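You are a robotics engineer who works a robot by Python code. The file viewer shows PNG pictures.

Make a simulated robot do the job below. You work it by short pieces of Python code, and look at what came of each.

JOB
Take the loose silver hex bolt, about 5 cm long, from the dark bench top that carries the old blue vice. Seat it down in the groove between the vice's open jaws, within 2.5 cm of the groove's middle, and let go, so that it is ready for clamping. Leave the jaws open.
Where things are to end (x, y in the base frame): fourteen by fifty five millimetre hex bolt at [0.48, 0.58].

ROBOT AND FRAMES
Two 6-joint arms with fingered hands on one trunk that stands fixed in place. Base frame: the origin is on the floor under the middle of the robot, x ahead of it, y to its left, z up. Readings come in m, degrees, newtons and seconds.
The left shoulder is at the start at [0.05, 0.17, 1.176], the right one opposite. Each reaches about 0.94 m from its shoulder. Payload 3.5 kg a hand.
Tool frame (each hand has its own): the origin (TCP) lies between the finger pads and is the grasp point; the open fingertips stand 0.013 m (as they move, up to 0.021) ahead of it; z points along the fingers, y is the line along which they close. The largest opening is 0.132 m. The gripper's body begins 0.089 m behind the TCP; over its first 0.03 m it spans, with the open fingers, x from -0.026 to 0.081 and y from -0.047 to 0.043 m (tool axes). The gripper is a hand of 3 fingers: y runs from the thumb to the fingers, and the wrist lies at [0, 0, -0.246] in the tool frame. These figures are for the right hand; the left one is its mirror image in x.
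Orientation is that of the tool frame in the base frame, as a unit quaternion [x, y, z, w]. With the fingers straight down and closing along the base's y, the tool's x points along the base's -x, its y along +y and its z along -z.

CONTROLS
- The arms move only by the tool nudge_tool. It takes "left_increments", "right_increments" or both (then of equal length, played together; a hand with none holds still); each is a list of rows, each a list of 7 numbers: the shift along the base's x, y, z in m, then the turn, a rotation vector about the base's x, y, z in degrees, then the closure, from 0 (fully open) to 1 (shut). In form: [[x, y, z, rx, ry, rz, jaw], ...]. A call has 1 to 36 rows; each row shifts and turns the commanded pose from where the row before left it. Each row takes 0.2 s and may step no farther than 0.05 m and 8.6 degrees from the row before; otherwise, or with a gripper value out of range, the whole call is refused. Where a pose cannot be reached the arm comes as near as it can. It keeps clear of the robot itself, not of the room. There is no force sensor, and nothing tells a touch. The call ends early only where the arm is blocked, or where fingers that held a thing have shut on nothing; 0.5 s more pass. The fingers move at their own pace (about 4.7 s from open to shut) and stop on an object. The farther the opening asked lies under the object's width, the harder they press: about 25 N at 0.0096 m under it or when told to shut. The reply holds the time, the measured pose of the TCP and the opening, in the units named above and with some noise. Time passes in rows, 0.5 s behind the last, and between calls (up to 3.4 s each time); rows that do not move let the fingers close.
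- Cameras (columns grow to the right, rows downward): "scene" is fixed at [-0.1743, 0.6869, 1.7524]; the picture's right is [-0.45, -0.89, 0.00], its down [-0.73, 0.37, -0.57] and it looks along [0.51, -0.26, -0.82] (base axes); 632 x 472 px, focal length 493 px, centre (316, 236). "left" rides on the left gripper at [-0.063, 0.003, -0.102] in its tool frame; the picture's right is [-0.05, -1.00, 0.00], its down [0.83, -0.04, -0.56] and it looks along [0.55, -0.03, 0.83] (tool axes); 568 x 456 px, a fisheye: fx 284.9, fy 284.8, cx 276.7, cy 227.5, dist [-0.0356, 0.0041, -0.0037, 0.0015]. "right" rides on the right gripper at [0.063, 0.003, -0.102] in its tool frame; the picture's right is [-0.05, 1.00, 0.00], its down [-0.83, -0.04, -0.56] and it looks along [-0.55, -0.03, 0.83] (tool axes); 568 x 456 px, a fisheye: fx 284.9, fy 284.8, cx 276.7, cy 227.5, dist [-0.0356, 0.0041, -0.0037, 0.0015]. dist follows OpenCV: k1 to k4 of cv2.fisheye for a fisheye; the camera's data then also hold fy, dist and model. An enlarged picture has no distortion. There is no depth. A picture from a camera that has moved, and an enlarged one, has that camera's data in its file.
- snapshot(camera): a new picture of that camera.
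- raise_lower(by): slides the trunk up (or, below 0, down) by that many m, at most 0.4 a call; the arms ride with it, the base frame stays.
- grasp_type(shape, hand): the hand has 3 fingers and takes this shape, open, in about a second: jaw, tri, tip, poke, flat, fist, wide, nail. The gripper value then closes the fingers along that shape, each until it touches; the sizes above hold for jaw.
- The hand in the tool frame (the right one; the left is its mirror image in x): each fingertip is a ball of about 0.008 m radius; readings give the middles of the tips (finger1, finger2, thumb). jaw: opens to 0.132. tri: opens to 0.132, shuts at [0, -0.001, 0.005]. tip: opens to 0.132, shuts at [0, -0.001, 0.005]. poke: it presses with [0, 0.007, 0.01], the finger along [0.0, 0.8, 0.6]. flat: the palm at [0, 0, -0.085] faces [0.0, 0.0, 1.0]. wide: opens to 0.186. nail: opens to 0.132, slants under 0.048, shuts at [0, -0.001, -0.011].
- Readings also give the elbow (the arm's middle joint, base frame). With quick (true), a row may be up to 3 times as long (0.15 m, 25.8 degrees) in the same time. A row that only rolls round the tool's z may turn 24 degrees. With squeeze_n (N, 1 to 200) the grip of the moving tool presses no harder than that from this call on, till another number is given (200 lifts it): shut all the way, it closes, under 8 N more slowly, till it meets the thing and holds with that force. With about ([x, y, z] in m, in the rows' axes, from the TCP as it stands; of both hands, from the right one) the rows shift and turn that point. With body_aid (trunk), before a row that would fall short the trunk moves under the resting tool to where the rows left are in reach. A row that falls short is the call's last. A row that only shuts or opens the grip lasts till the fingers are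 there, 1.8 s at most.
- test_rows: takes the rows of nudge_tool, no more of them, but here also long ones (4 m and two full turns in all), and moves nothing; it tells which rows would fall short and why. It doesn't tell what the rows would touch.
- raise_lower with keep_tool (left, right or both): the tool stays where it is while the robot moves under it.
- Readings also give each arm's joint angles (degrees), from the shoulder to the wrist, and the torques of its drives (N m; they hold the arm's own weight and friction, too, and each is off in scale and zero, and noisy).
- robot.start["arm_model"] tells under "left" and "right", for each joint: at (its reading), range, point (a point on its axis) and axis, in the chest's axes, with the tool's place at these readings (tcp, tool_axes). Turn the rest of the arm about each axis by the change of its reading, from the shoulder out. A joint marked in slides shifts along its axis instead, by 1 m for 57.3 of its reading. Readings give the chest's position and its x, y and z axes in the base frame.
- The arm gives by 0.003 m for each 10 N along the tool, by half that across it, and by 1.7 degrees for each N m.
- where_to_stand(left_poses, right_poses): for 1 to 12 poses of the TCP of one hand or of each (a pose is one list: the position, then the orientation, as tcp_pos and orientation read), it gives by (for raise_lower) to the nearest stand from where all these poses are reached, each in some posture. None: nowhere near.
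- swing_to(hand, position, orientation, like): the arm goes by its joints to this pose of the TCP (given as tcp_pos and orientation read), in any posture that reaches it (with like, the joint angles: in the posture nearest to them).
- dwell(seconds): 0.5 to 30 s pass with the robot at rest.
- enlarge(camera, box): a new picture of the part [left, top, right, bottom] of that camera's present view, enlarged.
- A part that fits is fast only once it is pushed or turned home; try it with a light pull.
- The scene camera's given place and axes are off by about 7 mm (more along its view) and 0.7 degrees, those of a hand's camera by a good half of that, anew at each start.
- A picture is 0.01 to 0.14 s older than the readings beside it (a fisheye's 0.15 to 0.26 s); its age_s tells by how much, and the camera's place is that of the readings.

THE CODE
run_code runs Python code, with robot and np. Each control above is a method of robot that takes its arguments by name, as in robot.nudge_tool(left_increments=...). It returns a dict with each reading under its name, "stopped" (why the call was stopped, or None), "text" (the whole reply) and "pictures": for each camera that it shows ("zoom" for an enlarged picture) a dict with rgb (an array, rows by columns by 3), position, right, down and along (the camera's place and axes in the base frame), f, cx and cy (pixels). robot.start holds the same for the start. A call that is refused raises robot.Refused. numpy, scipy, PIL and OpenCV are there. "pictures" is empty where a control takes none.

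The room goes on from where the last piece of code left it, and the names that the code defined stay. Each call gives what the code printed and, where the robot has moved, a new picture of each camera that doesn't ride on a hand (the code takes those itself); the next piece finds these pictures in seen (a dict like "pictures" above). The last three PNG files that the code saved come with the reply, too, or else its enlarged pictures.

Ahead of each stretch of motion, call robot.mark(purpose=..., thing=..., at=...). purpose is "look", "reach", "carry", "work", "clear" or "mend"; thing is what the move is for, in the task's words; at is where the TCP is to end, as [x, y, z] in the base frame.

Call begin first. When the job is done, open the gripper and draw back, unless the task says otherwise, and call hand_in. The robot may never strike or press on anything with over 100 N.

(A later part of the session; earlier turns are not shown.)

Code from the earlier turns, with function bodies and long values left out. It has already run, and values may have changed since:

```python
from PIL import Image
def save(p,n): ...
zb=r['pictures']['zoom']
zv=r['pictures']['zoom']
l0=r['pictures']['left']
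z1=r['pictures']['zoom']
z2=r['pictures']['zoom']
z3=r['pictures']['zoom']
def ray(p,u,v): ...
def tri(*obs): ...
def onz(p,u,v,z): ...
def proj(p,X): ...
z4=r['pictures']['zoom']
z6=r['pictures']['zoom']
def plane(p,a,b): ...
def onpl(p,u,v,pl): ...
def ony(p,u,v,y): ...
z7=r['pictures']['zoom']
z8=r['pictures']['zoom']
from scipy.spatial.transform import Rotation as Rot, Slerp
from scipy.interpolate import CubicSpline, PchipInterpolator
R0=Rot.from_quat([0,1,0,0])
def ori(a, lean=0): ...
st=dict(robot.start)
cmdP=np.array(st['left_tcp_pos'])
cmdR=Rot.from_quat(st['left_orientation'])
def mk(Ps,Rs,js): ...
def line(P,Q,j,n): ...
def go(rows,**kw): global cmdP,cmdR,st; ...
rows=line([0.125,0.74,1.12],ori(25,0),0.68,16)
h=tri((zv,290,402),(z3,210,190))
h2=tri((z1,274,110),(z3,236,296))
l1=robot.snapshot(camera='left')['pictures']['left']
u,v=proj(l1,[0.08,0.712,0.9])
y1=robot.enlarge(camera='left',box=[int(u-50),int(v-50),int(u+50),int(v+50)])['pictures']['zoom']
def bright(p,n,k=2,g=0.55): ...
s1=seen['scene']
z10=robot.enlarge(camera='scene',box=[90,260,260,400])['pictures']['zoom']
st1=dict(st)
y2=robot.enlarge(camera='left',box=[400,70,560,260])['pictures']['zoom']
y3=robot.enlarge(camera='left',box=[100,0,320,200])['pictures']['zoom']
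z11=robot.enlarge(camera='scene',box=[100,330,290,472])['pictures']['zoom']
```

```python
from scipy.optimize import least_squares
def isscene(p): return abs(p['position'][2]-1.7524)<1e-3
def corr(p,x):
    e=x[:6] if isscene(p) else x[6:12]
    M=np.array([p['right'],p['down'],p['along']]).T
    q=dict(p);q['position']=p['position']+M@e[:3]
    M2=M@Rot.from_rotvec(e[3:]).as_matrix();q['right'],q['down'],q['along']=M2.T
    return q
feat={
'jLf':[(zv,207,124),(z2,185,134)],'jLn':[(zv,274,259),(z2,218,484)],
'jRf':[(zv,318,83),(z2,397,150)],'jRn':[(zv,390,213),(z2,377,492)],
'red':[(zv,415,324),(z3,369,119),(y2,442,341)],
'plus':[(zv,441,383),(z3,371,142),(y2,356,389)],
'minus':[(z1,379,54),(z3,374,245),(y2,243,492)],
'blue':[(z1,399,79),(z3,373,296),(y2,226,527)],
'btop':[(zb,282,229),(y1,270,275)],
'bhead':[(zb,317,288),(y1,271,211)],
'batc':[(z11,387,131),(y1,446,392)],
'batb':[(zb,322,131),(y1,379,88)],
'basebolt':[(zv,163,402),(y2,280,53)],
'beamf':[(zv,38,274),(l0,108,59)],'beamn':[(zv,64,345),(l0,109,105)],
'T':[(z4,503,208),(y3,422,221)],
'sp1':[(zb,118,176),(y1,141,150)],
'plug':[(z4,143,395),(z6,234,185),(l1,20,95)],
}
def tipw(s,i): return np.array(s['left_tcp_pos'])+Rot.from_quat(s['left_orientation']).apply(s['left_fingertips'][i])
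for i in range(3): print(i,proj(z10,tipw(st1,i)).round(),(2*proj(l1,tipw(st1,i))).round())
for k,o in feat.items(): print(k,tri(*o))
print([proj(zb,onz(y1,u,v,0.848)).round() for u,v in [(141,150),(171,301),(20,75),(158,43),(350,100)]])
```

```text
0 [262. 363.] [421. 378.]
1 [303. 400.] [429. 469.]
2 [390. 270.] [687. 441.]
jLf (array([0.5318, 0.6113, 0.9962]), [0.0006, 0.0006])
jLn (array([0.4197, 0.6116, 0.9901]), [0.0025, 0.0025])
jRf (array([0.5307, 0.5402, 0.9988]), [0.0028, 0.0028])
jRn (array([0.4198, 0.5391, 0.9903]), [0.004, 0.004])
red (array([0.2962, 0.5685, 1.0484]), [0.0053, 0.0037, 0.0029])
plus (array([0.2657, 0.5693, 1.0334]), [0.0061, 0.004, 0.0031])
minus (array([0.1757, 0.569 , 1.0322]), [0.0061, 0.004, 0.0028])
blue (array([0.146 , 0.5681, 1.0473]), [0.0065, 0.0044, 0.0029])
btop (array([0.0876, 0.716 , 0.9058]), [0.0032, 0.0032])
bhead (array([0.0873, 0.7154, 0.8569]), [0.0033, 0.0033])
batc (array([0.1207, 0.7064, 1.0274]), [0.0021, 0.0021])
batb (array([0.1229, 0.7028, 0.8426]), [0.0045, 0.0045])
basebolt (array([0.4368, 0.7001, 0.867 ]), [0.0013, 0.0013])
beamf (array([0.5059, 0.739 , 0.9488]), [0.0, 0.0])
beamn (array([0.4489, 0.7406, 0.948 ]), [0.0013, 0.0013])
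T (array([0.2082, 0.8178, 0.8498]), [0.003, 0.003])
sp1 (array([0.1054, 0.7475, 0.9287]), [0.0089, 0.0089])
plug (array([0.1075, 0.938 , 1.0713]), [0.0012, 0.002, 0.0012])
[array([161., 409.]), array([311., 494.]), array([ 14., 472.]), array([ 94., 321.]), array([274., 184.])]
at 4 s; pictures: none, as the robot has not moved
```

```python
feat['sp1']=[(zb,188,388),(y1,141,150)];feat['sp2']=[(zb,117,301),(y1,158,43)]
feat.pop('basebolt');feat.pop('batb')
mid=lambda a,b,c:(np.array(a)+np.array(b))/4+np.array(c)/2
Xm=mid(*[tipw(st1,i) for i in range(3)])
known=[(Xm,z10,*mid((286,362),(326,398),(411,270)),0.001),(Xm,l1,*(mid((441,372),(448,456),(682,430))/2),0.0015)]
def BA():
    names=list(feat)
    x0=np.r_[np.zeros(12),np.concatenate([tri(*feat[k])[0] for k in names])]
    def res(x):
        r=list(x[:12]/np.array([.007,.007,.012,.012,.012,.012,.004,.004,.005,.007,.007,.007]))
        P=dict(zip(names,x[12:].reshape(-1,3)))
        for k in names:
            for p,u,v in feat[k]:
                o,d=ray(corr(p,x),u,v);w=P[k]-o;sg=np.hypot(1.5/p['f'],0.0005 if isscene(p) else 0.003)
                r+=list(np.cross(w/np.linalg.norm(w),d)/sg)
        for X,p,u,v,sg in known:
            o,d=ray(corr(p,x),u,v);r+=list(np.cross(X-o,d)/sg)
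        r+=[(P['sp1'][2]-P['T'][2])/.001,(P['sp2'][2]-P['T'][2])/.001,(P['plus'][2]-P['minus'][2])/.0005,(P['red'][2]-P['blue'][2])/.0005]
        r+=[(P[k][2]-P['jLf'][2])/.001 for k in('jLn','jRf','jRn')]
        return np.array(r)
    s=least_squares(res,x0,loss='soft_l1');print('cost',s.cost,s.x[:12].round(4))
    sd=np.sqrt(np.diag(np.linalg.inv(s.jac.T@s.jac)))[12:].reshape(-1,3)
    P=dict(zip(names,s.x[12:].reshape(-1,3)))
    for k,e in zip(names,sd): print(k,P[k].round(4),e.round(4))
    return s.x[:12],P
E,P=BA();C=lambda p:corr(p,E)
zt=P['T'][2]
print('cab bottom',onz(C(l1),278,207,zt),onz(C(y3),299,477,zt))
print('batt',onz(C(y1),379,88,zt),[onz(C(y1),u,v,P['batc'][2]-0.003) for u,v in[(428,404),(568,476)]],onz(C(y2),315,96,P['batc'][2]-.003))
print('cab top',[onz(C(z1),343,337,z) for z in(1.1,1.15,1.2)])
T1=lambda X:Rot.from_quat(st1['left_orientation']).inv().apply(X-np.array(st1['left_tcp_pos'])).round(4)
print('block',T1(tri((C(z10),345,248),(C(z10),345,248.1))[0]) if 0 else '')
def onx_tool(p,u,v,xt):
    o,d=ray(C(p),u,v);ot=T1(o);dt=Rot.from_quat(st1['left_orientation']).inv().apply(d);return (ot+dt*(xt-ot[0])/dt[0]).round(4)
print('knuckles',onx_tool(z10,450,184,.01),onx_tool(z10,432,246,.01),onx_tool(z10,260,418,.022),onx_tool(l1,436,268,-.01),onx_tool(l1,372,222,-.01),onx_tool(l1,120,230,-.022))
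```

```text
cost 4.067987194929555 [-0.0045  0.0012  0.0114 -0.0038 -0.0071  0.0101 -0.0021  0.0023 -0.0077
 -0.0001  0.0019 -0.0024]
jLf [0.5371 0.6184 0.9887] [0.002  0.0018 0.003 ]
jLn [0.42   0.6182 0.9887] [0.0017 0.0016 0.0029]
jRf [0.5369 0.545  0.9888] [0.002  0.0016 0.0032]
jRn [0.4202 0.5449 0.9886] [0.0017 0.0015 0.003 ]
red [0.2958 0.5741 1.0542] [0.0016 0.0013 0.0024]
plus [0.2656 0.5746 1.0394] [0.0015 0.0014 0.0024]
minus [0.1764 0.5745 1.0393] [0.0014 0.0015 0.0025]
blue [0.1471 0.5735 1.0542] [0.0014 0.0015 0.0024]
btop [0.0899 0.7226 0.9198] [0.0014 0.0016 0.0041]
bhead [0.0897 0.7224 0.8724] [0.0015 0.0018 0.0051]
batc [0.1221 0.7124 1.0381] [0.0012 0.0012 0.0026]
beamf [0.5082 0.7467 0.9481] [0.0028 0.0022 0.0041]
beamn [0.4498 0.7476 0.9486] [0.0025 0.0021 0.0038]
T [0.2083 0.8224 0.8636] [0.0021 0.0022 0.0054]
sp1 [0.0857 0.7554 0.8636] [0.0016 0.0018 0.0053]
plug [0.1093 0.9398 1.0796] [0.0016 0.0021 0.0031]
sp2 [0.1097 0.7626 0.8637] [0.0016 0.0018 0.0054]
cab bottom [-0.0017  0.672   0.8636] [0.0152 0.8476 0.8636]
batt [0.1249 0.712  0.8636] [array([0.1185, 0.7125, 1.0351]), array([0.1184, 0.6886, 1.0351])] [0.3225 0.7116 1.0351]
cab top [array([0.0073, 0.6707, 1.1   ]), array([-0.0063,  0.6721,  1.15  ]), array([-0.0199,  0.6735,  1.2   ])]
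block 
knuckles [ 0.01   -0.055  -0.0458] [ 0.01   -0.038  -0.0187] [ 0.022   0.0499 -0.0482] [-0.01   -0.0535 -0.0445] [-0.01   -0.0361 -0.0164] [-0.022   0.0496 -0.047 ]
at 4 s; pictures: none, as the robot has not moved
```

```python
def intool(p,s):
    q=dict(C(p));R=Rot.from_quat(s['left_orientation']).inv()
    q['position']=R.apply(q['position']-np.array(s['left_tcp_pos']))
    for k in('right','down','along'):q[k]=R.apply(q[k])
    return q
a8=intool(z8,robot.start);a7=intool(z7,robot.start);a10=intool(z10,st1);as1=intool(s1,st1)
print('block',tri((a8,252,183),(a10,302,230)),tri((a8,299,166),(a10,333,197)),tri((a8,288,297),(a10,353,290)),tri((a8,333,283),(a10,383,260)))
print('wrist cap',tri((a7,194,62),(as1,126,284)))
print('cam',proj(a8,[-.063,.003,-.102]),proj(a10,[-.063,.003,-.102]))
o=C(y1);print('dia',66/y1['f']*((P['btop']-o['position'])@o['along']))
for z in(-.14,-.16,-.18,-.246):print(z,proj(a7,[0,0,z]).round(),'m/px',((np.array([0,0,z])-a7['position'])@a7['along'])/z7['f'])
```

```text
block (array([ 0.0257,  0.0056, -0.1319]), [0.0008, 0.0008]) (array([ 0.025 , -0.0084, -0.1318]), [0.0007, 0.0007]) (array([ 0.0386,  0.0053, -0.1014]), [0.0007, 0.0007]) (array([ 0.0385, -0.0083, -0.1008]), [0.0007, 0.0007])
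wrist cap (array([ 0.0263,  0.0207, -0.2482]), [0.0034, 0.0034])
cam [171.9530322   85.74041369] [156.38315236 117.76281464]
dia 0.014179178988871713
-0.14 [262. 206.] m/px 0.0005511463233546994
-0.16 [256. 176.] m/px 0.0005383686672046492
-0.18 [249. 143.] m/px 0.000525591011054599
-0.246 [225.  25.] m/px 0.00048342474575943336
at 4 s; pictures: none, as the robot has not moved
```

```python
S=[]
def seg(a,b,r,n=5):
    for t in np.linspace(0,1,n):S.append([*(np.array(a)*(1-t)+np.array(b)*t),r])
for x,sg in((0,-1),(.012,1),(-.012,1)):
    seg((x,sg*.029,.004),(x,sg*.038,-.018),.011);seg((x,sg*.038,-.018),(x,sg*.055,-.046),.013);seg((x,sg*.055,-.046),(x,sg*.032,-.088),.013)
for y in np.linspace(-.03,.028,5):
    for x in(-.009,.009):seg((x,y,-.102),(x,y,-.125),.019,3)
seg((.033,0,-.105),(.022,0,-.13),.010)
seg((0,0,-.15),(0,0,-.21),.033);seg((0,0,-.246),(0,0,-.246),.048,1)
seg((-.066,.003,-.106),(-.03,.003,-.125),.022)
S=np.array(S)
def boxd(X,lo,hi):
    d=np.maximum(np.array(lo)-X,X-np.array(hi));return np.linalg.norm(np.maximum(d,0),axis=1)+np.minimum(d.max(1),0)
def clear(p,R):
    X=R.apply(S[:,:3])+p
    b=(boxd(X,(.118,.54,.8),(.325,.7125,1.039))-S[:,3]).min()
    Xc=Rot.from_euler('z',5.5,degrees=True).apply(X-[0,.67,0])
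    c=(boxd(Xc,(-.4,0,.8),(0,.18,1.2))-S[:,3]).min()
    return round(b,3),round(c,3)
G=np.array([.0898,.7225,.912])
for a in(0,15,25,35,45,60,75,90,105,120,135,150,165,180):
    print(a,[tuple(map(float,clear(G,ori(a,l)))) for l in(-15,-10,-5,0,5,10)])
```

```text
0 [(-0.029, 0.058), (-0.021, 0.058), (-0.011, 0.051), (-0.009, 0.036), (-0.009, 0.015), (-0.009, -0.006)]
15 [(-0.029, 0.051), (-0.026, 0.049), (-0.018, 0.045), (-0.007, 0.036), (-0.002, 0.016), (-0.002, -0.004)]
25 [(-0.023, 0.044), (-0.025, 0.04), (-0.021, 0.037), (-0.012, 0.033), (-0.004, 0.018), (-0.001, -0.0)]
35 [(-0.026, 0.036), (-0.023, 0.033), (-0.023, 0.03), (-0.016, 0.027), (-0.013, 0.02), (-0.01, 0.004)]
45 [(-0.032, 0.029), (-0.029, 0.026), (-0.027, 0.024), (-0.024, 0.021), (-0.021, 0.019), (-0.018, 0.009)]
60 [(-0.02, 0.021), (-0.024, 0.02), (-0.027, 0.018), (-0.03, 0.016), (-0.03, 0.015), (-0.028, 0.013)]
75 [(-0.009, 0.017), (-0.01, 0.016), (-0.017, 0.016), (-0.017, 0.015), (-0.021, 0.014), (-0.025, 0.014)]
90 [(-0.002, 0.014), (-0.002, 0.015), (-0.009, 0.015), (-0.018, 0.015), (-0.021, 0.016), (-0.021, 0.016)]
105 [(0.006, 0.012), (0.006, 0.013), (-0.001, 0.014), (-0.01, 0.016), (-0.02, 0.017), (-0.027, 0.018)]
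120 [(0.013, -0.001), (0.011, 0.011), (0.004, 0.016), (-0.005, 0.02), (-0.014, 0.022), (-0.02, 0.024)]
135 [(0.016, -0.013), (0.008, -0.004), (0.001, 0.003), (-0.005, 0.01), (-0.012, 0.017), (-0.02, 0.024)]
150 [(0.015, -0.022), (0.006, -0.015), (-0.002, -0.007), (-0.01, 0.001), (-0.018, 0.01), (-0.025, 0.019)]
165 [(0.013, -0.028), (0.006, -0.02), (-0.003, -0.012), (-0.009, -0.003), (-0.011, 0.006), (-0.017, 0.016)]
180 [(0.005, -0.028), (0.005, -0.02), (0.001, -0.012), (0.0, -0.003), (-0.011, 0.006), (-0.021, 0.016)]
at 4 s; pictures: none, as the robot has not moved
```

```python
def clear(p,R,full=False):
    X=R.apply(S[:,:3])+p
    bb=np.minimum(boxd(X,(.118,.54,1.018),(.325,.7125,1.039)),boxd(X,(.122,.54,.8),(.325,.711,1.03)))
    bb=np.minimum(bb,boxd(X,(.155,.635,1.0),(.285,.66,1.08)))
    bb=np.minimum(bb,boxd(X,(.135,.56,1.0),(.31,.59,1.056)))-S[:,3]
    Xc=Rot.from_euler('z',5.5,degrees=True).apply(X-[0,.67,0])
    cc=np.minimum(boxd(Xc,(-.4,0,.8),(0,.18,1.2)),boxd(X,(-.3,.925,.8),(.14,1.3,1.4)))-S[:,3]
    if full: return round(bb.min(),3),S[bb.argmin()].round(3),round(cc.min(),3),S[cc.argmin()].round(3)
    return float(round(bb.min(),3)),float(round(cc.min(),3))
for a in(95,100,105,110,115,120,125):
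    print(a,[clear(G,ori(a,l)) for l in(-24,-20,-16,-12,-10,-8)])
print(clear(G,ori(115,-12),True))
hc=P['bhead']
cs=[onz(C(y1),u,v,hc[2]-.001) for u,v in[(238,163),(293,158),(325,203),(219,213)]]
print([(round(np.degrees(np.arctan2(*(c-hc)[[1,0]])),1),round(np.linalg.norm((c-hc)[:2]),4)) for c in cs])
```

```text
95 [(0.002, 0.012), (0.002, 0.012), (0.002, 0.013), (0.003, 0.013), (0.003, 0.014), (-0.001, 0.014)]
100 [(0.004, 0.01), (0.005, 0.011), (0.005, 0.012), (0.005, 0.013), (0.005, 0.013), (0.002, 0.013)]
105 [(0.007, 0.001), (0.007, 0.007), (0.007, 0.011), (0.008, 0.012), (0.008, 0.013), (0.004, 0.013)]
110 [(0.009, -0.007), (0.01, 0.0), (0.01, 0.007), (0.01, 0.013), (0.01, 0.013), (0.007, 0.014)]
115 [(0.012, -0.014), (0.012, -0.006), (0.012, 0.002), (0.013, 0.01), (0.012, 0.014), (0.008, 0.015)]
120 [(0.014, -0.022), (0.015, -0.013), (0.015, -0.003), (0.013, 0.007), (0.011, 0.011), (0.009, 0.013)]
125 [(0.017, -0.029), (0.017, -0.018), (0.017, -0.008), (0.012, 0.003), (0.01, 0.006), (0.008, 0.008)]
(np.float64(0.013), array([ 0.   , -0.029,  0.004,  0.011]), np.float64(0.01), array([ 0.   ,  0.   , -0.246,  0.048]))
[(np.float64(63.0), np.float64(0.0135)), (np.float64(4.3), np.float64(0.0134)), (np.float64(-55.3), np.float64(0.0132)), (np.float64(121.5), np.float64(0.0126))]
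at 4 s; pictures: none, as the robot has not moved
```

```python
def path(keys,j,n,ts=None):
    K=np.array(keys,float)
    if ts is None:
        d=np.linalg.norm(np.diff(K,axis=0)*[1,1,1,.0015,.003],axis=1);ts=np.r_[0,np.cumsum(d)]/d.sum()
    f=PchipInterpolator(ts,K);t=np.arange(1,n+1)/n;s=t*t*(3-2*t);Q=f(s)
    Ps=Q[:,:3];Rs=[ori(*q[3:]) for q in Q]
    return mk(Ps,Rs,[j]*n),Ps,Rs
rows,Ps,Rs=path([[*cmdP,25,0],[.10,.748,1.09,95,-3],[.089,.742,1.03,115,-9],[.0885,.727,.945,115,-11]],0.73,18)
print([clear(p,R) for p,R in zip(Ps,Rs)]);print(np.round(rows,3))
print(robot.test_rows(left_increments=rows)['text'])
```

```text
[(0.057, 0.064), (0.058, 0.059), (0.061, 0.051), (0.064, 0.043), (0.061, 0.036), (0.058, 0.031), (0.054, 0.028), (0.049, 0.022), (0.042, 0.018), (0.033, 0.014), (0.031, 0.012), (0.029, 0.011), (0.027, 0.011), (0.024, 0.011), (0.022, 0.011), (0.019, 0.011), (0.018, 0.011), (0.017, 0.011)]
[[-1.0000e-03  0.0000e+00 -0.0000e+00 -1.0000e-03  2.0000e-03  1.9850e+00
   7.3000e-01]
 [-2.0000e-03  1.0000e-03 -0.0000e+00 -1.3000e-02  2.3000e-02  5.5510e+00
   7.3000e-01]
 [-3.0000e-03  1.0000e-03 -1.0000e-03 -5.9000e-02  7.9000e-02  8.3960e+00
   7.3000e-01]
 [-3.0000e-03  2.0000e-03 -2.0000e-03 -1.6400e-01  1.5700e-01  1.0407e+01
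   7.3000e-01]
 [-4.0000e-03  1.0000e-03 -4.0000e-03 -3.3400e-01  2.1600e-01  1.1512e+01
   7.3000e-01]
 [-4.0000e-03  1.0000e-03 -6.0000e-03 -5.4800e-01  2.1400e-01  1.1689e+01
   7.3000e-01]
 [-4.0000e-03  1.0000e-03 -8.0000e-03 -7.5200e-01  1.3200e-01  1.0965e+01
   7.3000e-01]
 [-4.0000e-03  0.0000e+00 -9.0000e-03 -8.9400e-01 -3.0000e-03  9.4270e+00
   7.3000e-01]
 [-4.0000e-03 -1.0000e-03 -1.4000e-02 -1.6590e+00 -2.7100e-01  8.7090e+00
   7.3000e-01]
 [-4.0000e-03 -2.0000e-03 -2.1000e-02 -2.2520e+00 -7.0600e-01  7.5080e+00
   7.3000e-01]
 [-2.0000e-03 -3.0000e-03 -2.1000e-02 -1.6420e+00 -6.9700e-01  3.7350e+00
   7.3000e-01]
 [-0.0000e+00 -3.0000e-03 -1.9000e-02 -7.0700e-01 -3.2900e-01  1.1200e-01
   7.3000e-01]
 [-0.0000e+00 -3.0000e-03 -1.8000e-02 -5.4500e-01 -2.5400e-01  0.0000e+00
   7.3000e-01]
 [-0.0000e+00 -3.0000e-03 -1.7000e-02 -3.8100e-01 -1.7800e-01 -0.0000e+00
   7.3000e-01]
 [-0.0000e+00 -3.0000e-03 -1.4000e-02 -2.2200e-01 -1.0400e-01 -0.0000e+00
   7.3000e-01]
 [-0.0000e+00 -2.0000e-03 -1.1000e-02 -9.8000e-02 -4.6000e-02  0.0000e+00
   7.3000e-01]
 [-0.0000e+00 -1.0000e-03 -7.0000e-03 -2.6000e-02 -1.2000e-02  0.0000e+00
   7.3000e-01]
 [-0.0000e+00 -1.0000e-03 -3.0000e-03 -2.0000e-03 -1.0000e-03  0.0000e+00
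   7.3000e-01]]
every row is in reach
left fingertips at the last pose, as now bent (base frame): [[0.058, 0.724, 0.938], [0.068, 0.703, 0.943], [0.115, 0.738, 0.942]]
at 4 s; pictures: scene
```

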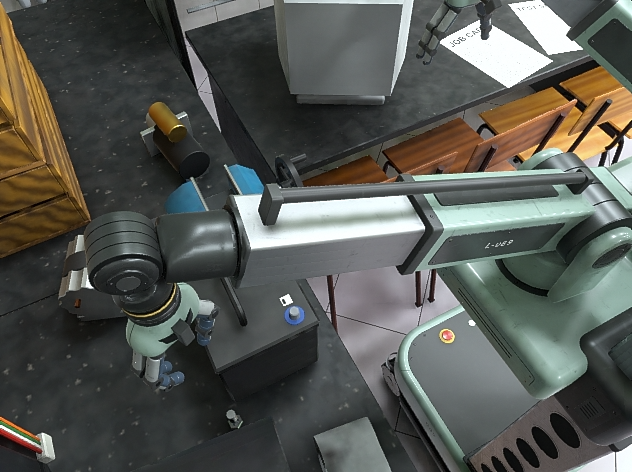

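```python
rows,Ps,Rs=path([[*cmdP,25,0],[.104,.748,1.085,90,-3],[.094,.742,1.025,115,-9],[.090,.728,.945,115,-11]],0.73,24)
print(min(min(clear(p,R)) for p,R in zip(Ps,Rs)),max(np.linalg.norm(r[3:6]) for r in rows))
assert max(np.linalg.norm(r[3:6]) for r in rows)<8.6
go(rows);st2=dict(st)
l2=robot.snapshot(camera='left')['pictures']['left'];bright(l2,'a.png',2,.7)
u,v=proj(C(l2),P['btop']);print(u,v)
y4=robot.enlarge(camera='left',box=[int(u-90),int(v-90),int(u+90),int(v+90)])['pictures']['zoom'];save(y4,'b.png')
print(proj(C(y4),P['btop']),proj(C(y4),P['bhead']))
z12=robot.enlarge(camera='scene',box=[130,330,320,472])['pictures']['zoom'];save(z12,'c.png')
```

```text
0.012 8.32428833956228
stopped None cmd [0.09  0.728 0.945] [-0.84   0.535 -0.081 -0.051]
{'clock': 9.6, 'left_tcp_pos': [0.0898, 0.726, 0.9464], 'left_orientation': [0.839, -0.535, 0.082, 0.051], 'left_opening': 0.0354, 'left_shape': 'jaw', 'left_fingertips': [[-0.012, 0.0256, 0.005], [0.0123, 0.0262, 0.005], [0.0002, -0.0267, 0.0048]], 'left_joint angles': [88.1, 91.2, 0.0, 10.2, 5.1, -100.9, 117.4], 'left_joint torques': [-0.02, 13.31, 0.0, -0.08, -0.07, -0.11, -0.16], 'left_elbow': [0.0672, 0.6671, 1.1887], "left joints allow a turn about the tool's z of": [290.0, -50.0], 'chest position': [0.0001, 0.0003, 1.1751]}
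278.81884892906635 185.9324515377932
[285.22736157 307.37627459] [284.64250808 183.7676362 ]
at 10 s; pictures: scene, a.png, b.png, c.png
```

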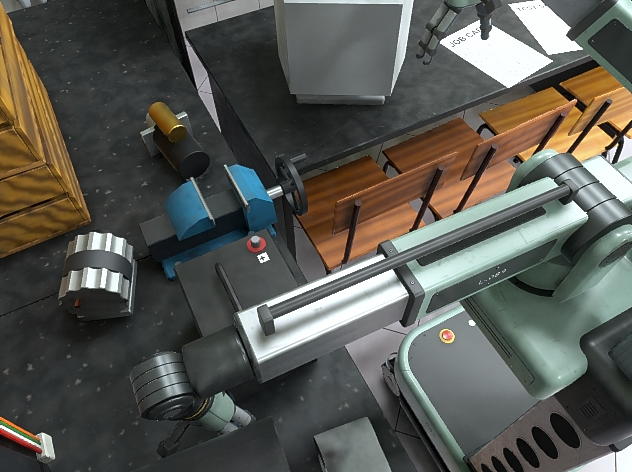

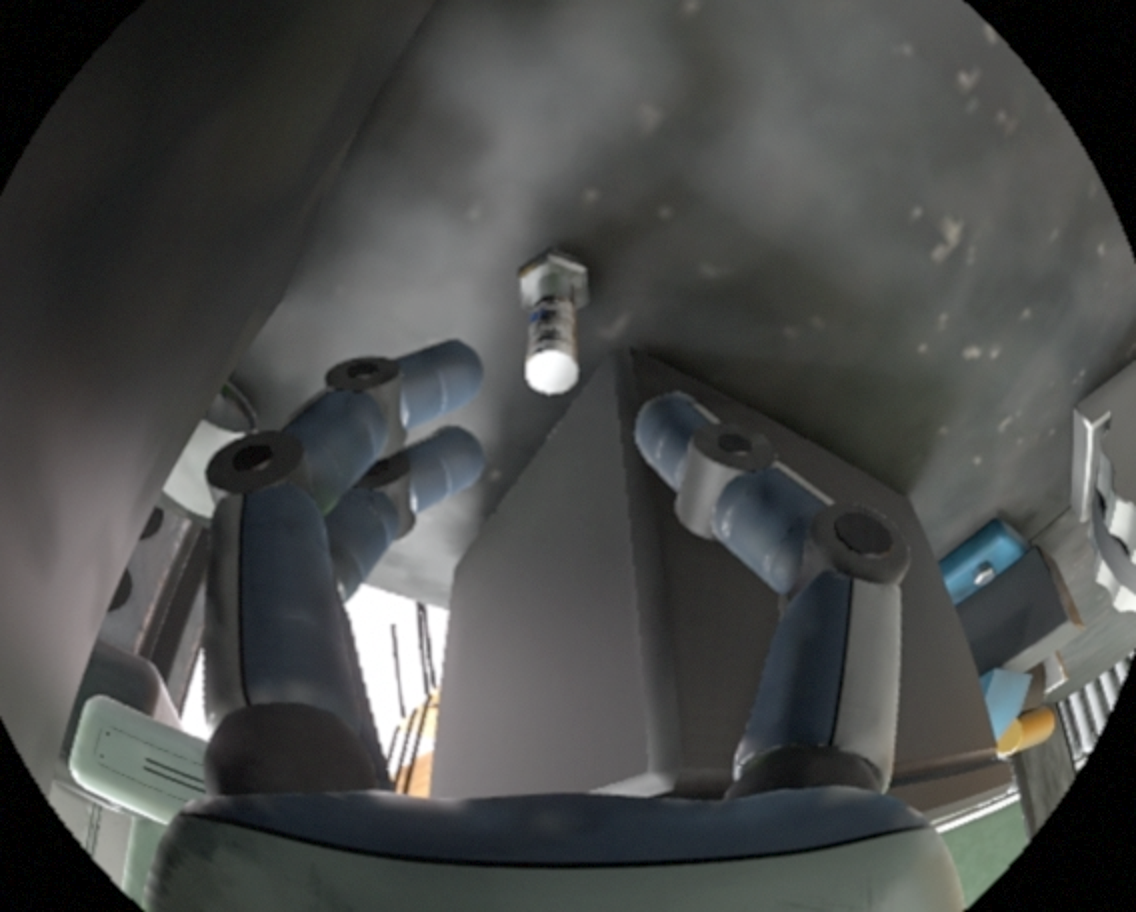

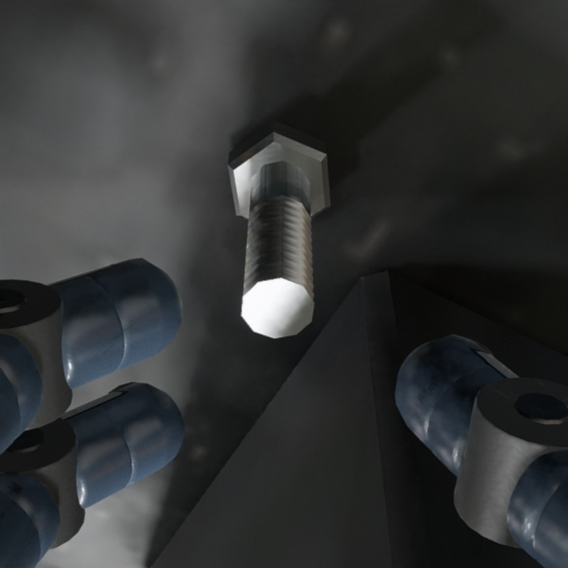

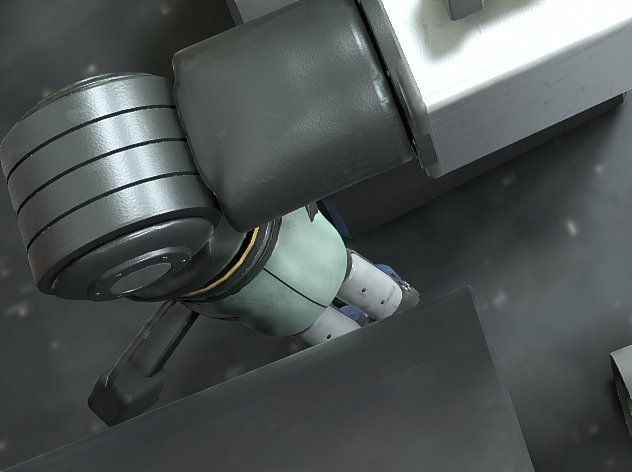

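```python
feat['btop'].append((y4,277.5,308));feat['bhead'].append((y4,280,183))
feat['T'].append((l2,474,118));feat['sp1'].append((l2,295.5,97.5));feat['sp2'].append((l2,332.5,106))
Xm2=mid(*[tipw(st2,i) for i in range(3)])
print([proj(C(y4),tipw(st2,i)).round() for i in range(3)])
known.append((Xm2,y4,*mid((135,307),(140,427),(443,383)),0.0008))
E,P=BA()
o=C(y4);print('dia',72/y4['f']*((P['btop']-o['position'])@o['along']))
print([proj(C(y4),tipw(st2,i)).round() for i in range(3)],Xm2)
```

```text
[array([135., 301.]), array([138., 430.]), array([454., 385.])]
cost 4.7384011445824665 [-0.006   0.0009  0.0101 -0.0032 -0.0044  0.0083 -0.0015  0.0026 -0.0078
 -0.0003  0.0024 -0.0016]
jLf [0.5369 0.6174 0.9892] [0.0015 0.0012 0.0024]
jLn [0.4199 0.6173 0.9892] [0.0012 0.001  0.0023]
jRf [0.5368 0.544  0.9893] [0.0015 0.0011 0.0026]
jRn [0.4201 0.544  0.9891] [0.0013 0.001  0.0024]
red [0.2959 0.5733 1.0546] [0.0012 0.0009 0.0018]
plus [0.2657 0.5738 1.0398] [0.0012 0.001  0.0018]
minus [0.1765 0.5737 1.0397] [0.0012 0.0011 0.0018]
blue [0.1472 0.5727 1.0546] [0.0012 0.0011 0.0018]
btop [0.0898 0.7216 0.9194] [0.0007 0.0007 0.0018]
bhead [0.0898 0.7213 0.8709] [0.0008 0.0008 0.0025]
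batc [0.1222 0.7116 1.038 ] [0.0008 0.0008 0.002 ]
beamf [0.508  0.7458 0.9481] [0.0024 0.0016 0.0034]
beamn [0.4497 0.7466 0.9486] [0.0021 0.0015 0.0032]
T [0.2083 0.8216 0.8626] [0.0017 0.0013 0.0026]
sp1 [0.0857 0.7542 0.8627] [0.0009 0.0008 0.0026]
plug [0.1093 0.9395 1.0792] [0.0011 0.0018 0.0023]
sp2 [0.1097 0.7615 0.8628] [0.001  0.0008 0.0027]
dia 0.013546246383100128
[array([130., 300.]), array([134., 428.]), array([449., 384.])] [0.09064209 0.72516339 0.94162595]
at 10 s; pictures: none, as the robot has not moved
```

```python
tgt=cmdP+np.array([.0898,.7215,.904])-Xm2
print(tgt,clear(tgt+[0,-.002,.001],cmdR))
robot.mark(purpose='reach',thing='silver hex bolt',at=tgt.tolist())
go(line(tgt,cmdR,0.73,6))
Xm3=mid(*[tipw(st,i) for i in range(3)]);print(Xm3)
if np.linalg.norm(Xm3-[.0898,.7215,.904])<0.003 and not st['stopped']:
    go([[0,0,0,0,0,0,1.0]]*3,squeeze_n=14)
st3=dict(st)
l3=robot.snapshot(camera='left')['pictures']['left'];bright(l3,'a.png',2,.7)
y5=robot.enlarge(camera='left',box=[188,95,368,275])['pictures']['zoom'];save(y5,'b.png')
print(proj(C(y5),P['btop']),proj(C(y5),P['bhead']))
```

```text
[0.08915791 0.72433661 0.90737405] (0.013, 0.012)
stopped None cmd [0.0892 0.7243 0.9074] [-0.84   0.535 -0.081 -0.051]
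{'clock': 11.1, 'left_tcp_pos': [0.0887, 0.7233, 0.906], 'left_orientation': [0.839, -0.536, 0.082, 0.051], 'left_opening': 0.0354, 'left_shape': 'jaw', 'left_fingertips': [[-0.012, 0.0256, 0.005], [0.0123, 0.0262, 0.005], [0.0002, -0.0267, 0.0048]], 'left_joint angles': [88.3, 87.5, 0.0, 10.1, 5.1, -97.3, 116.9], 'left_joint torques': [-0.02, 13.23, 0.08, -1.47, -0.06, -0.11, -0.16], 'left_elbow': [0.0649, 0.6607, 1.1532], "left joints allow a turn about the tool's z of": [290.0, -50.0], 'chest position': [0.0001, 0.0003, 1.1751]}
[0.08954117 0.72246276 0.90122589]
stopped None cmd [0.0892 0.7243 0.9074] [-0.84   0.535 -0.081 -0.051]
{'clock': 13.3, 'left_tcp_pos': [0.0889, 0.7232, 0.9057], 'left_orientation': [0.839, -0.535, 0.082, 0.051], 'left_opening': 0.0014, 'left_shape': 'jaw', 'left_fingertips': [[-0.0114, 0.01, 0.0062], [0.0112, 0.0051, 0.0049], [-0.0007, -0.0083, 0.004]], 'left_joint angles': [88.2, 87.4, 0.0, 10.1, 5.0, -97.2, 117.0], 'left_joint torques': [-0.39, 13.2, 0.1, -1.9, 0.02, -0.24, -0.12], 'left_elbow': [0.0649, 0.6607, 1.1532], "left joints allow a turn about the tool's z of": [290.0, -50.0], 'chest position': [0.0001, 0.0003, 1.1751]}
[296.11288735 452.17436372] [293.82301783 272.34932344]
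at 13 s; pictures: scene, a.png, b.png
```

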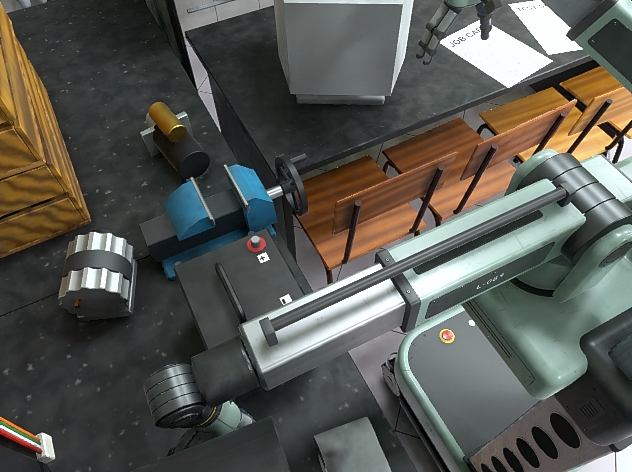

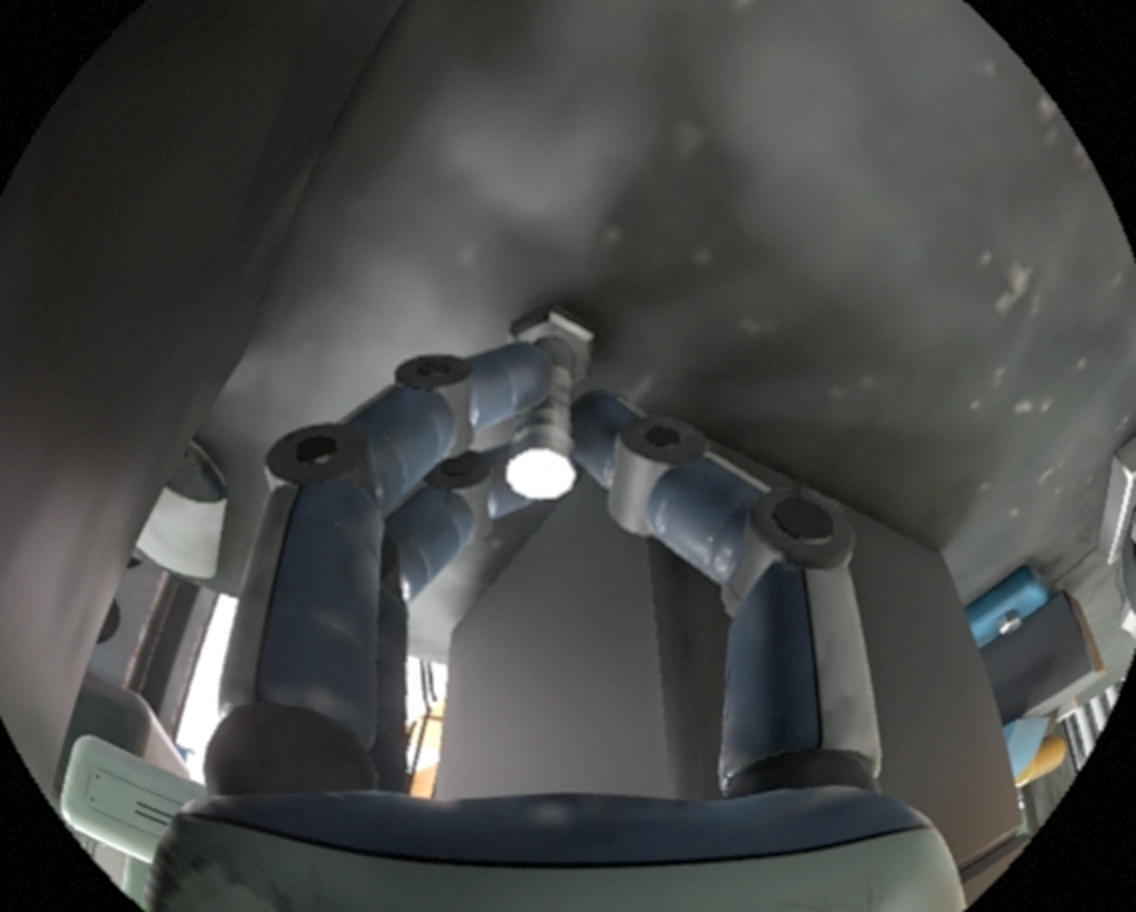

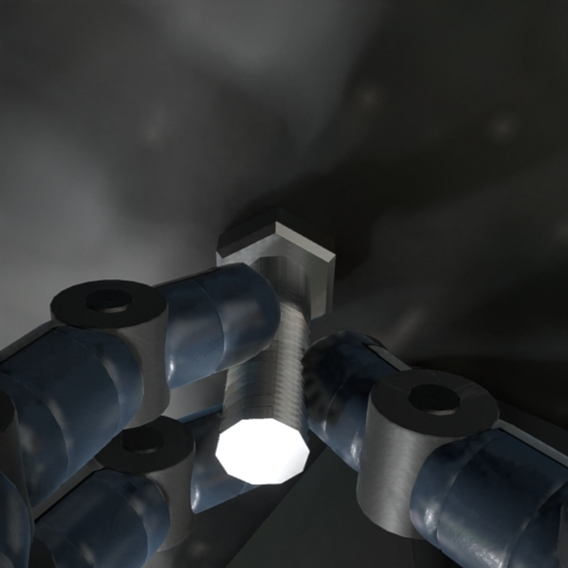

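```python
r=robot.enlarge(camera='left',box=[222,145,332,265]);y6=r['pictures']['zoom'];bright(y6,'a.png',1,.7);print(r['text'])
z13=robot.enlarge(camera='scene',box=[195,385,275,445])['pictures']['zoom'];save(z13,'b.png')
def Tl(s,X):return Rot.from_quat(s['left_orientation']).inv().apply(X-np.array(s['left_tcp_pos'])).round(4)
top=onz(C(y5),262,451,P['btop'][2]);hd=onz(C(y5),276,276,P['bhead'][2]);print(top,hd,Tl(st3,top),Tl(st3,hd))
o=C(y5);print('dia',93/y5['f']*((top-o['position'])@o['along']))
print([proj(C(y6),tipw(st3,i)).round() for i in range(3)])
```

```text
4.55 times; it has an f, cx and cy of its own
[0.0851 0.7193 0.9194] [0.0871 0.7189 0.8709] [ 0.0045  0.0051 -0.0131] [-0.0036  0.0035  0.0347]
dia 0.014081917058057206
[array([214., 190.]), array([254., 392.]), array([391., 305.])]
at 13 s; pictures: a.png, b.png
```

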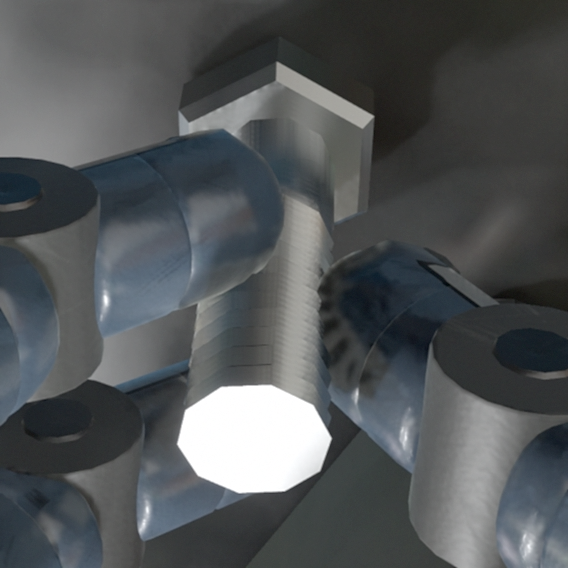

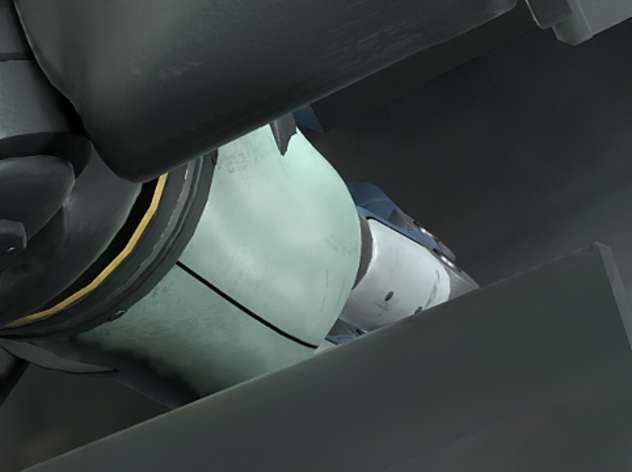

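```python
robot.mark(purpose='carry',thing='silver hex bolt',at=[0.483,0.581,0.992])
go(line(cmdP+[0.001,0.005,0.04],cmdR,1.0,6));st4=dict(st)
l4=robot.snapshot(camera='left')['pictures']['left'];bright(l4,'a.png',1,.7)
y7=robot.enlarge(camera='left',box=[222,145,332,265])['pictures']['zoom'];bright(y7,'b.png',1,.7)
```

```text
stopped None cmd [0.0902 0.7293 0.9474] [-0.84   0.535 -0.081 -0.051]
{'clock': 15.1, 'left_tcp_pos': [0.0889, 0.7279, 0.9479], 'left_orientation': [0.839, -0.535, 0.082, 0.051], 'left_opening': 0.0011, 'left_shape': 'jaw', 'left_fingertips': [[-0.0114, 0.01, 0.0062], [0.012, 0.0045, 0.0041], [0.0007, -0.0078, 0.0033]], 'left_joint angles': [88.1, 91.5, 0.0, 10.3, 5.1, -101.2, 117.4], 'left_joint torques': [-0.29, 14.13, 0.02, 0.26, -0.03, -0.23, -0.13], 'left_elbow': [0.0659, 0.6683, 1.1896], "left joints allow a turn about the tool's z of": [290.0, -50.0], 'chest position': [0.0001, 0.0004, 1.1751]}
at 15 s; pictures: scene, a.png, b.png
```

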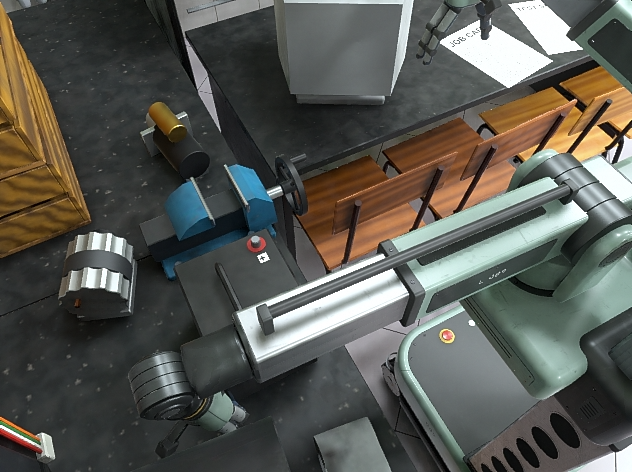

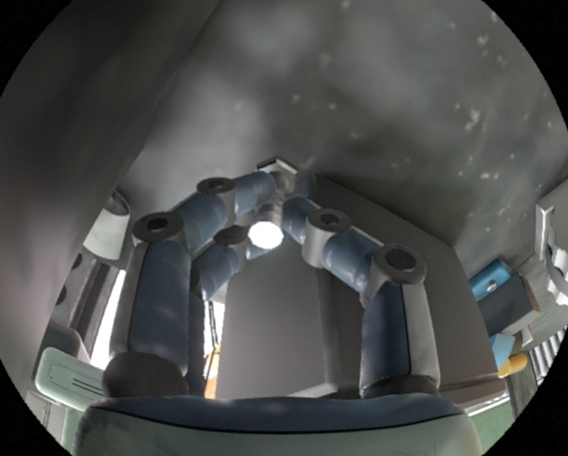

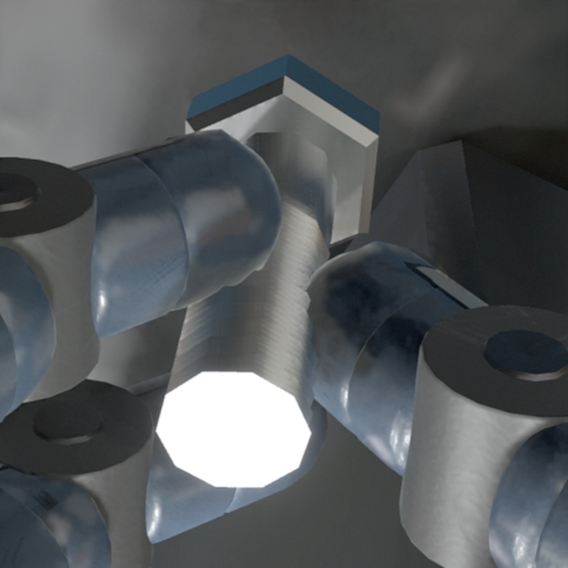

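```python
def fitbolt(p,s,topc,topw,verts,Rh=0.0134,L=0.0500,show=True):
    q=intool(p,s)
    def model(x):
        R=Rot.from_rotvec(x[3:6]);T=x[:3]
        V=[T+R.apply([-Rh*np.cos(a),-Rh*np.sin(a),L]) for a in np.radians([0,60,-60,120,-120])]
        return R,T,V
    def res(x):
        R,T,V=model(x);r=list(proj(q,T)-topc)
        cir=np.array([proj(q,T+R.apply([.00695*np.cos(a),.00695*np.sin(a),0])) for a in np.linspace(0,6.283,120)])
        r.append((np.ptp(cir[:,0])-topw)*1.0)
        for v,o in zip(V,verts):
            if o is not None:r+=list(proj(q,v)-o)
        return r
    f=least_squares(res,[.004,.005,-.013,0,-.17,0],x_scale=[.001]*3+[.02]*3);R,T,V=model(f.x);ax=R.apply([0,0,1])
    Rw=Rot.from_quat(s['left_orientation']);bot=T+ax*0.0565
    if show:print('cost',round(f.cost,1),'top',T.round(4),'axis',ax.round(3),'world axis',Rw.apply(ax).round(3),'bottom w',(Rw.apply(bot)+s['left_tcp_pos']).round(4))
    return T,ax,bot
fitbolt(y4,st2,(277.5,308),72,[(274,132),(327,155),(228,165),(330,206),(236,215)])
fitbolt(y6,st3,(254,438),153,[(277,62),(373,117),(179,112),(368,209)])
B=fitbolt(y7,st4,(233,430),154,[(286,76),(379,136),(186,122),(369,231)])
rows,Ps,Rs=path([[*cmdP,115,-11],[.108,.752,1.04,113,-10],[.21,.748,1.10,108,-8],[.36,.685,1.105,101,-9],[.482,.582,1.055,95,-11]],1.0,26)
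print([clear(p,R) for p,R in zip(Ps,Rs)])
Bw=np.array([p+R.apply(B[2]) for p,R in zip(Ps,Rs)])
print((boxd(Bw,(.118,.54,.8),(.325,.7125,1.04))-.014).round(3))
print(robot.test_rows(left_increments=rows)['text'],max(np.linalg.norm(r[:3]) for r in rows))
```

```text
cost 1.1 top [0.001  0.0019 0.032 ] axis [-0.176 -0.001  0.984] world axis [ 0.01  -0.014 -1.   ] bottom w [0.0917 0.718  0.8587]
cost 12.2 top [ 0.0047  0.005  -0.0127] axis [-0.117 -0.03   0.993] world axis [ 0.062 -0.055 -0.997] bottom w [0.0887 0.716  0.8628]
cost 11.7 top [ 0.0047  0.0048 -0.0129] axis [-0.052 -0.082  0.995] world axis [ 0.136 -0.092 -0.987] bottom w [0.0931 0.7188 0.9057]
[(0.02, 0.012), (0.022, 0.012), (0.026, 0.014), (0.03, 0.015), (0.035, 0.018), (0.03, 0.023), (0.025, 0.029), (0.019, 0.042), (0.028, 0.066), (0.041, 0.078), (0.049, 0.086), (0.05, 0.103), (0.048, 0.129), (0.037, 0.16), (0.027, 0.192), (0.036, 0.223), (0.051, 0.251), (0.057, 0.278), (0.066, 0.303), (0.076, 0.327), (0.086, 0.347), (0.092, 0.365), (0.097, 0.379), (0.101, 0.39), (0.103, 0.396), (0.103, 0.398)]
[0.011 0.012 0.013 0.015 0.016 0.018 0.018 0.017 0.017 0.017 0.019 0.017
 0.011 0.007 0.008 0.02  0.04  0.06  0.078 0.094 0.109 0.121 0.131 0.138
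 0.142 0.144]
every row is in reach
left fingertips at the last pose, as now bent (base frame): [[0.47, 0.591, 1.047], [0.478, 0.568, 1.054], [0.489, 0.581, 1.053]] 0.03349201605546655
at 15 s; pictures: scene
```

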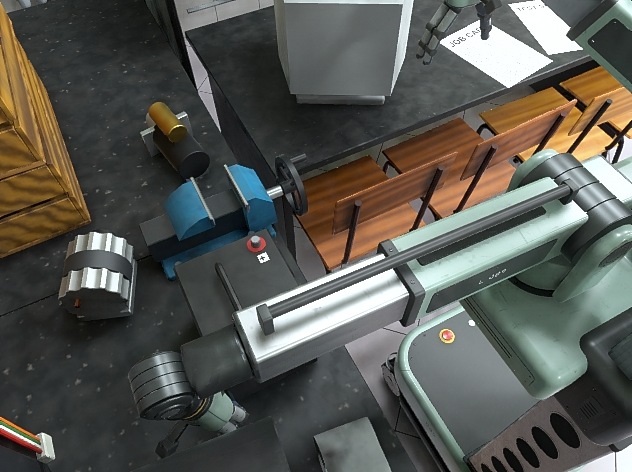

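```python
def ori(a,lean=0,side=0):
    return Rot.from_euler('z',a,degrees=True)*Rot.from_euler('y',-lean,degrees=True)*Rot.from_euler('x',side,degrees=True)*R0
def path(keys,j,n):
    K=np.array(keys,float)
    d=np.linalg.norm(np.diff(K,axis=0)*[1,1,1,.0015,.003,.003],axis=1);ts=np.r_[0,np.cumsum(d)]/d.sum()
    f=PchipInterpolator(ts,K);t=np.arange(1,n+1)/n;s=t*t*(3-2*t);Q=f(s)
    Ps=Q[:,:3];Rs=[ori(*q[3:]) for q in Q]
    return mk(Ps,Rs,[j]*n),Ps,Rs
def upright(a,ax): return least_squares(lambda x:ori(a,*x).apply(ax)[:2],[0,0]).x
ls=upright(95,B[1]);print(ls)
rows,Ps,Rs=path([[*cmdP,115,-11,0],[.105,.756,1.045,113,-9,0],[.21,.75,1.122,108,-5,1],[.36,.685,1.125,101,-4,3],[.482,.582,1.05,95,*ls]],1.0,28)
Bw=np.array([p+R.apply(B[2]) for p,R in zip(Ps,Rs)])
c1=min(min(clear(p,R)) for p,R in zip(Ps,Rs));c2=(boxd(Bw,(.118,.54,.8),(.325,.7125,1.04))-.014).min()
t=robot.test_rows(left_increments=rows)['text'];print(c1,c2,t)
assert c1>.01 and c2>.01 and t.startswith('every')
go(rows);st5=dict(st)
l5=robot.snapshot(camera='left')['pictures']['left'];bright(l5,'a.png',2,.8)
y8=robot.enlarge(camera='left',box=[222,145,332,265])['pictures']['zoom'];bright(y8,'b.png',1,.8)
z14=robot.enlarge(camera='scene',box=[160,140,280,230])['pictures']['zoom'];save(z14,'c.png')
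```

```text
[-2.98531216  4.7220246 ]
0.012 0.01125782713820823 every row is in reach
left fingertips at the last pose, as now bent (base frame): [[0.469, 0.591, 1.045], [0.478, 0.568, 1.048], [0.489, 0.581, 1.047]]
stopped None cmd [0.482 0.582 1.05 ] [-0.736  0.676  0.009 -0.048]
{'clock': 21.2, 'left_tcp_pos': [0.4799, 0.5817, 1.0512], 'left_orientation': [0.737, -0.674, -0.008, 0.05], 'left_opening': 0.0011, 'left_shape': 'jaw', 'left_fingertips': [[-0.0123, 0.0093, 0.0056], [0.0116, 0.0048, 0.0046], [0.0007, -0.0078, 0.0033]], 'left_joint angles': [43.4, 101.1, 0.0, 12.1, -0.6, -106.8, 141.6], 'left_joint torques': [-0.73, 14.34, 0.07, 3.78, -0.12, -0.11, -0.08], 'left_elbow': [0.4291, 0.5294, 1.2776], "left joints allow a turn about the tool's z of": [310.0, -30.0], 'chest position': [0.0006, 0.0001, 1.1751]}
at 21 s; pictures: scene, a.png, b.png, c.png
```

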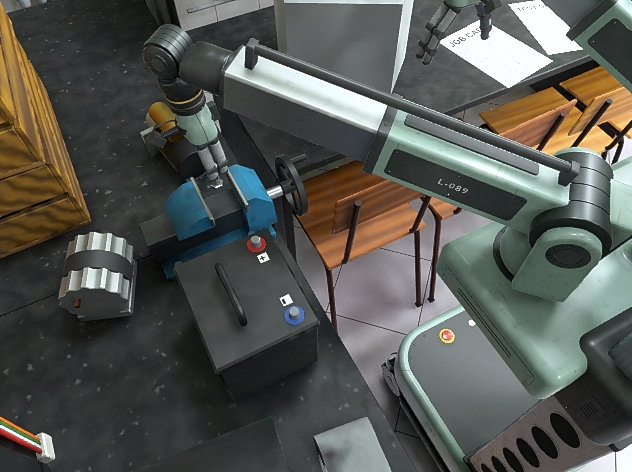

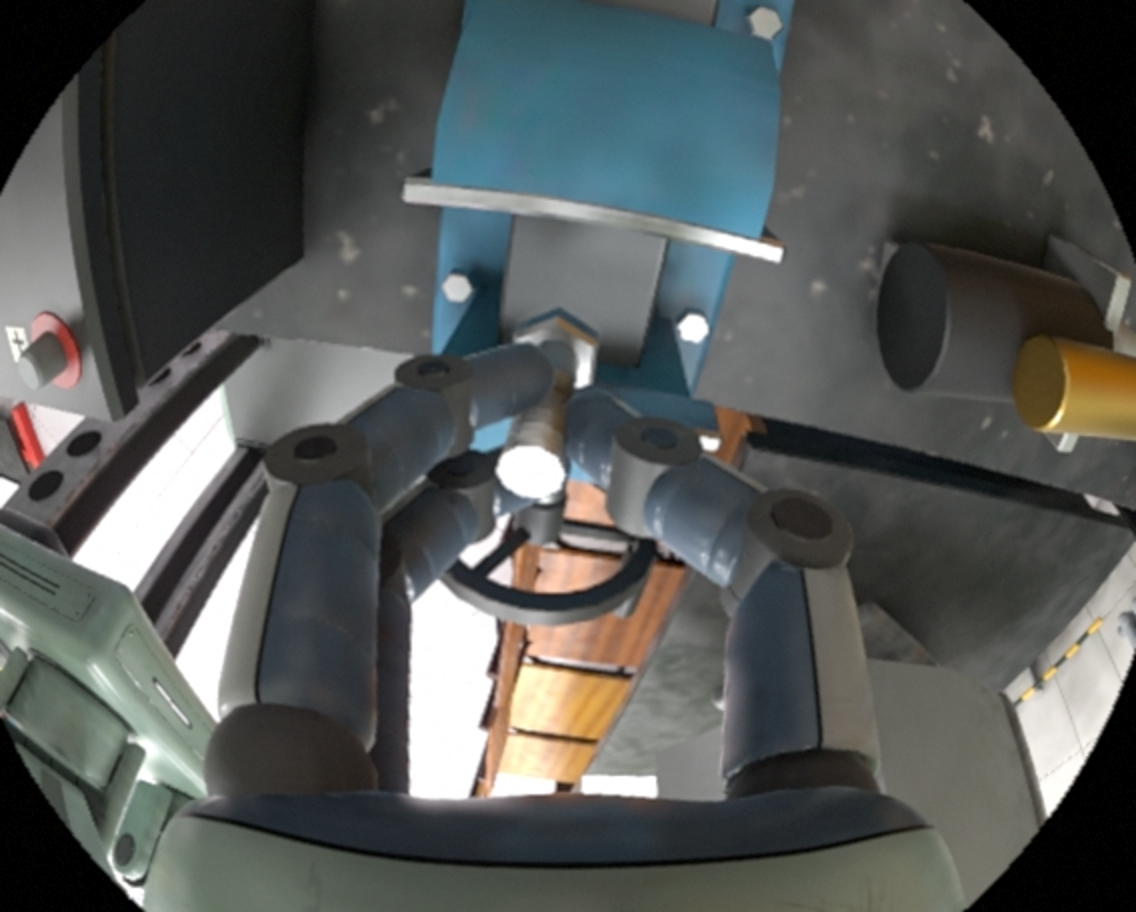

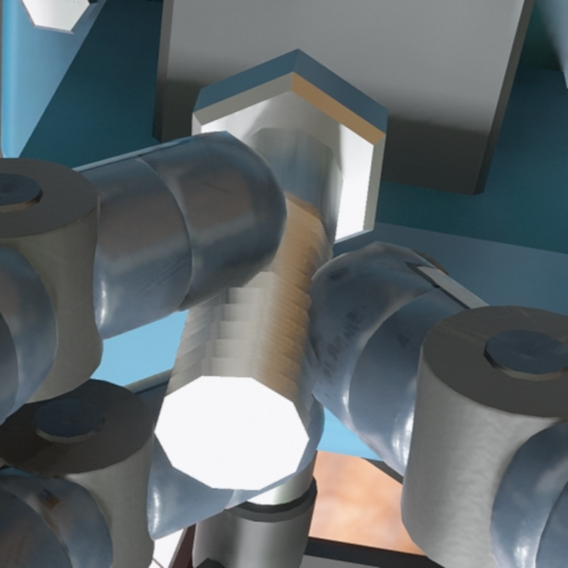

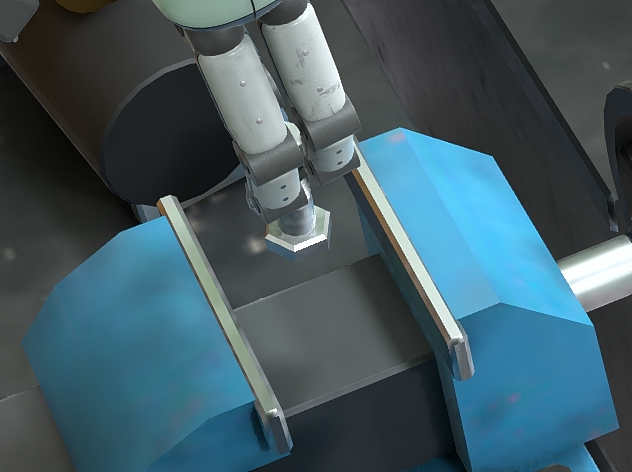

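```python
B=fitbolt(y8,st5,(231.5,433),153,[(294,72),(386,135),(193,115),(376,229)])
for nm,pl,pts in(('far',plane(C(z14),(233,311),(381,254)),[(y8,523,0),(y8,478,192),(z2,228,257),(z2,378,265)]),('near',plane(C(z14),(284,411),(433,352)),[(y8,172,0),(y8,162,138),(z2,238,402),(z2,372,406)])):
    print(nm,[onpl(C(p),u,v,pl) for p,u,v in pts])
print(tri((C(z14),168,199),(C(l5),389,126)),tri((C(z14),272,410),(C(l5),204,95)))
Rw=Rot.from_quat(st5['left_orientation']);hw=Rw.apply(B[0]+B[1]*.0495)+st5['left_tcp_pos'];print(hw,proj(C(z14),hw))
print(upright(95,B[1]))
```

```text
cost 8.3 top [ 0.0049  0.0056 -0.0136] axis [-0.074 -0.101  0.992] world axis [ 0.015  0.02  -1.   ] bottom w [0.4767 0.5784 1.009 ]
far [array([0.5097, 0.5811, 0.9467]), array([0.5107, 0.5451, 0.9456]), array([0.5059, 0.6132, 0.951 ]), array([0.5067, 0.5483, 0.9503])]
near [array([0.4527, 0.5718, 0.9485]), array([0.4531, 0.5464, 0.948 ]), array([0.4498, 0.6131, 0.9522]), array([0.4513, 0.5479, 0.9504])]
(array([0.5392, 0.6168, 0.9874]), [0.0002, 0.0002]) (array([0.4234, 0.6167, 0.9893]), [0.0004, 0.0004])
[0.47661905 0.57825517 1.01602861] [307.15742148 224.81287629]
[-4.2689766   5.80111875]
at 21 s; pictures: none, as the robot has not moved
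```

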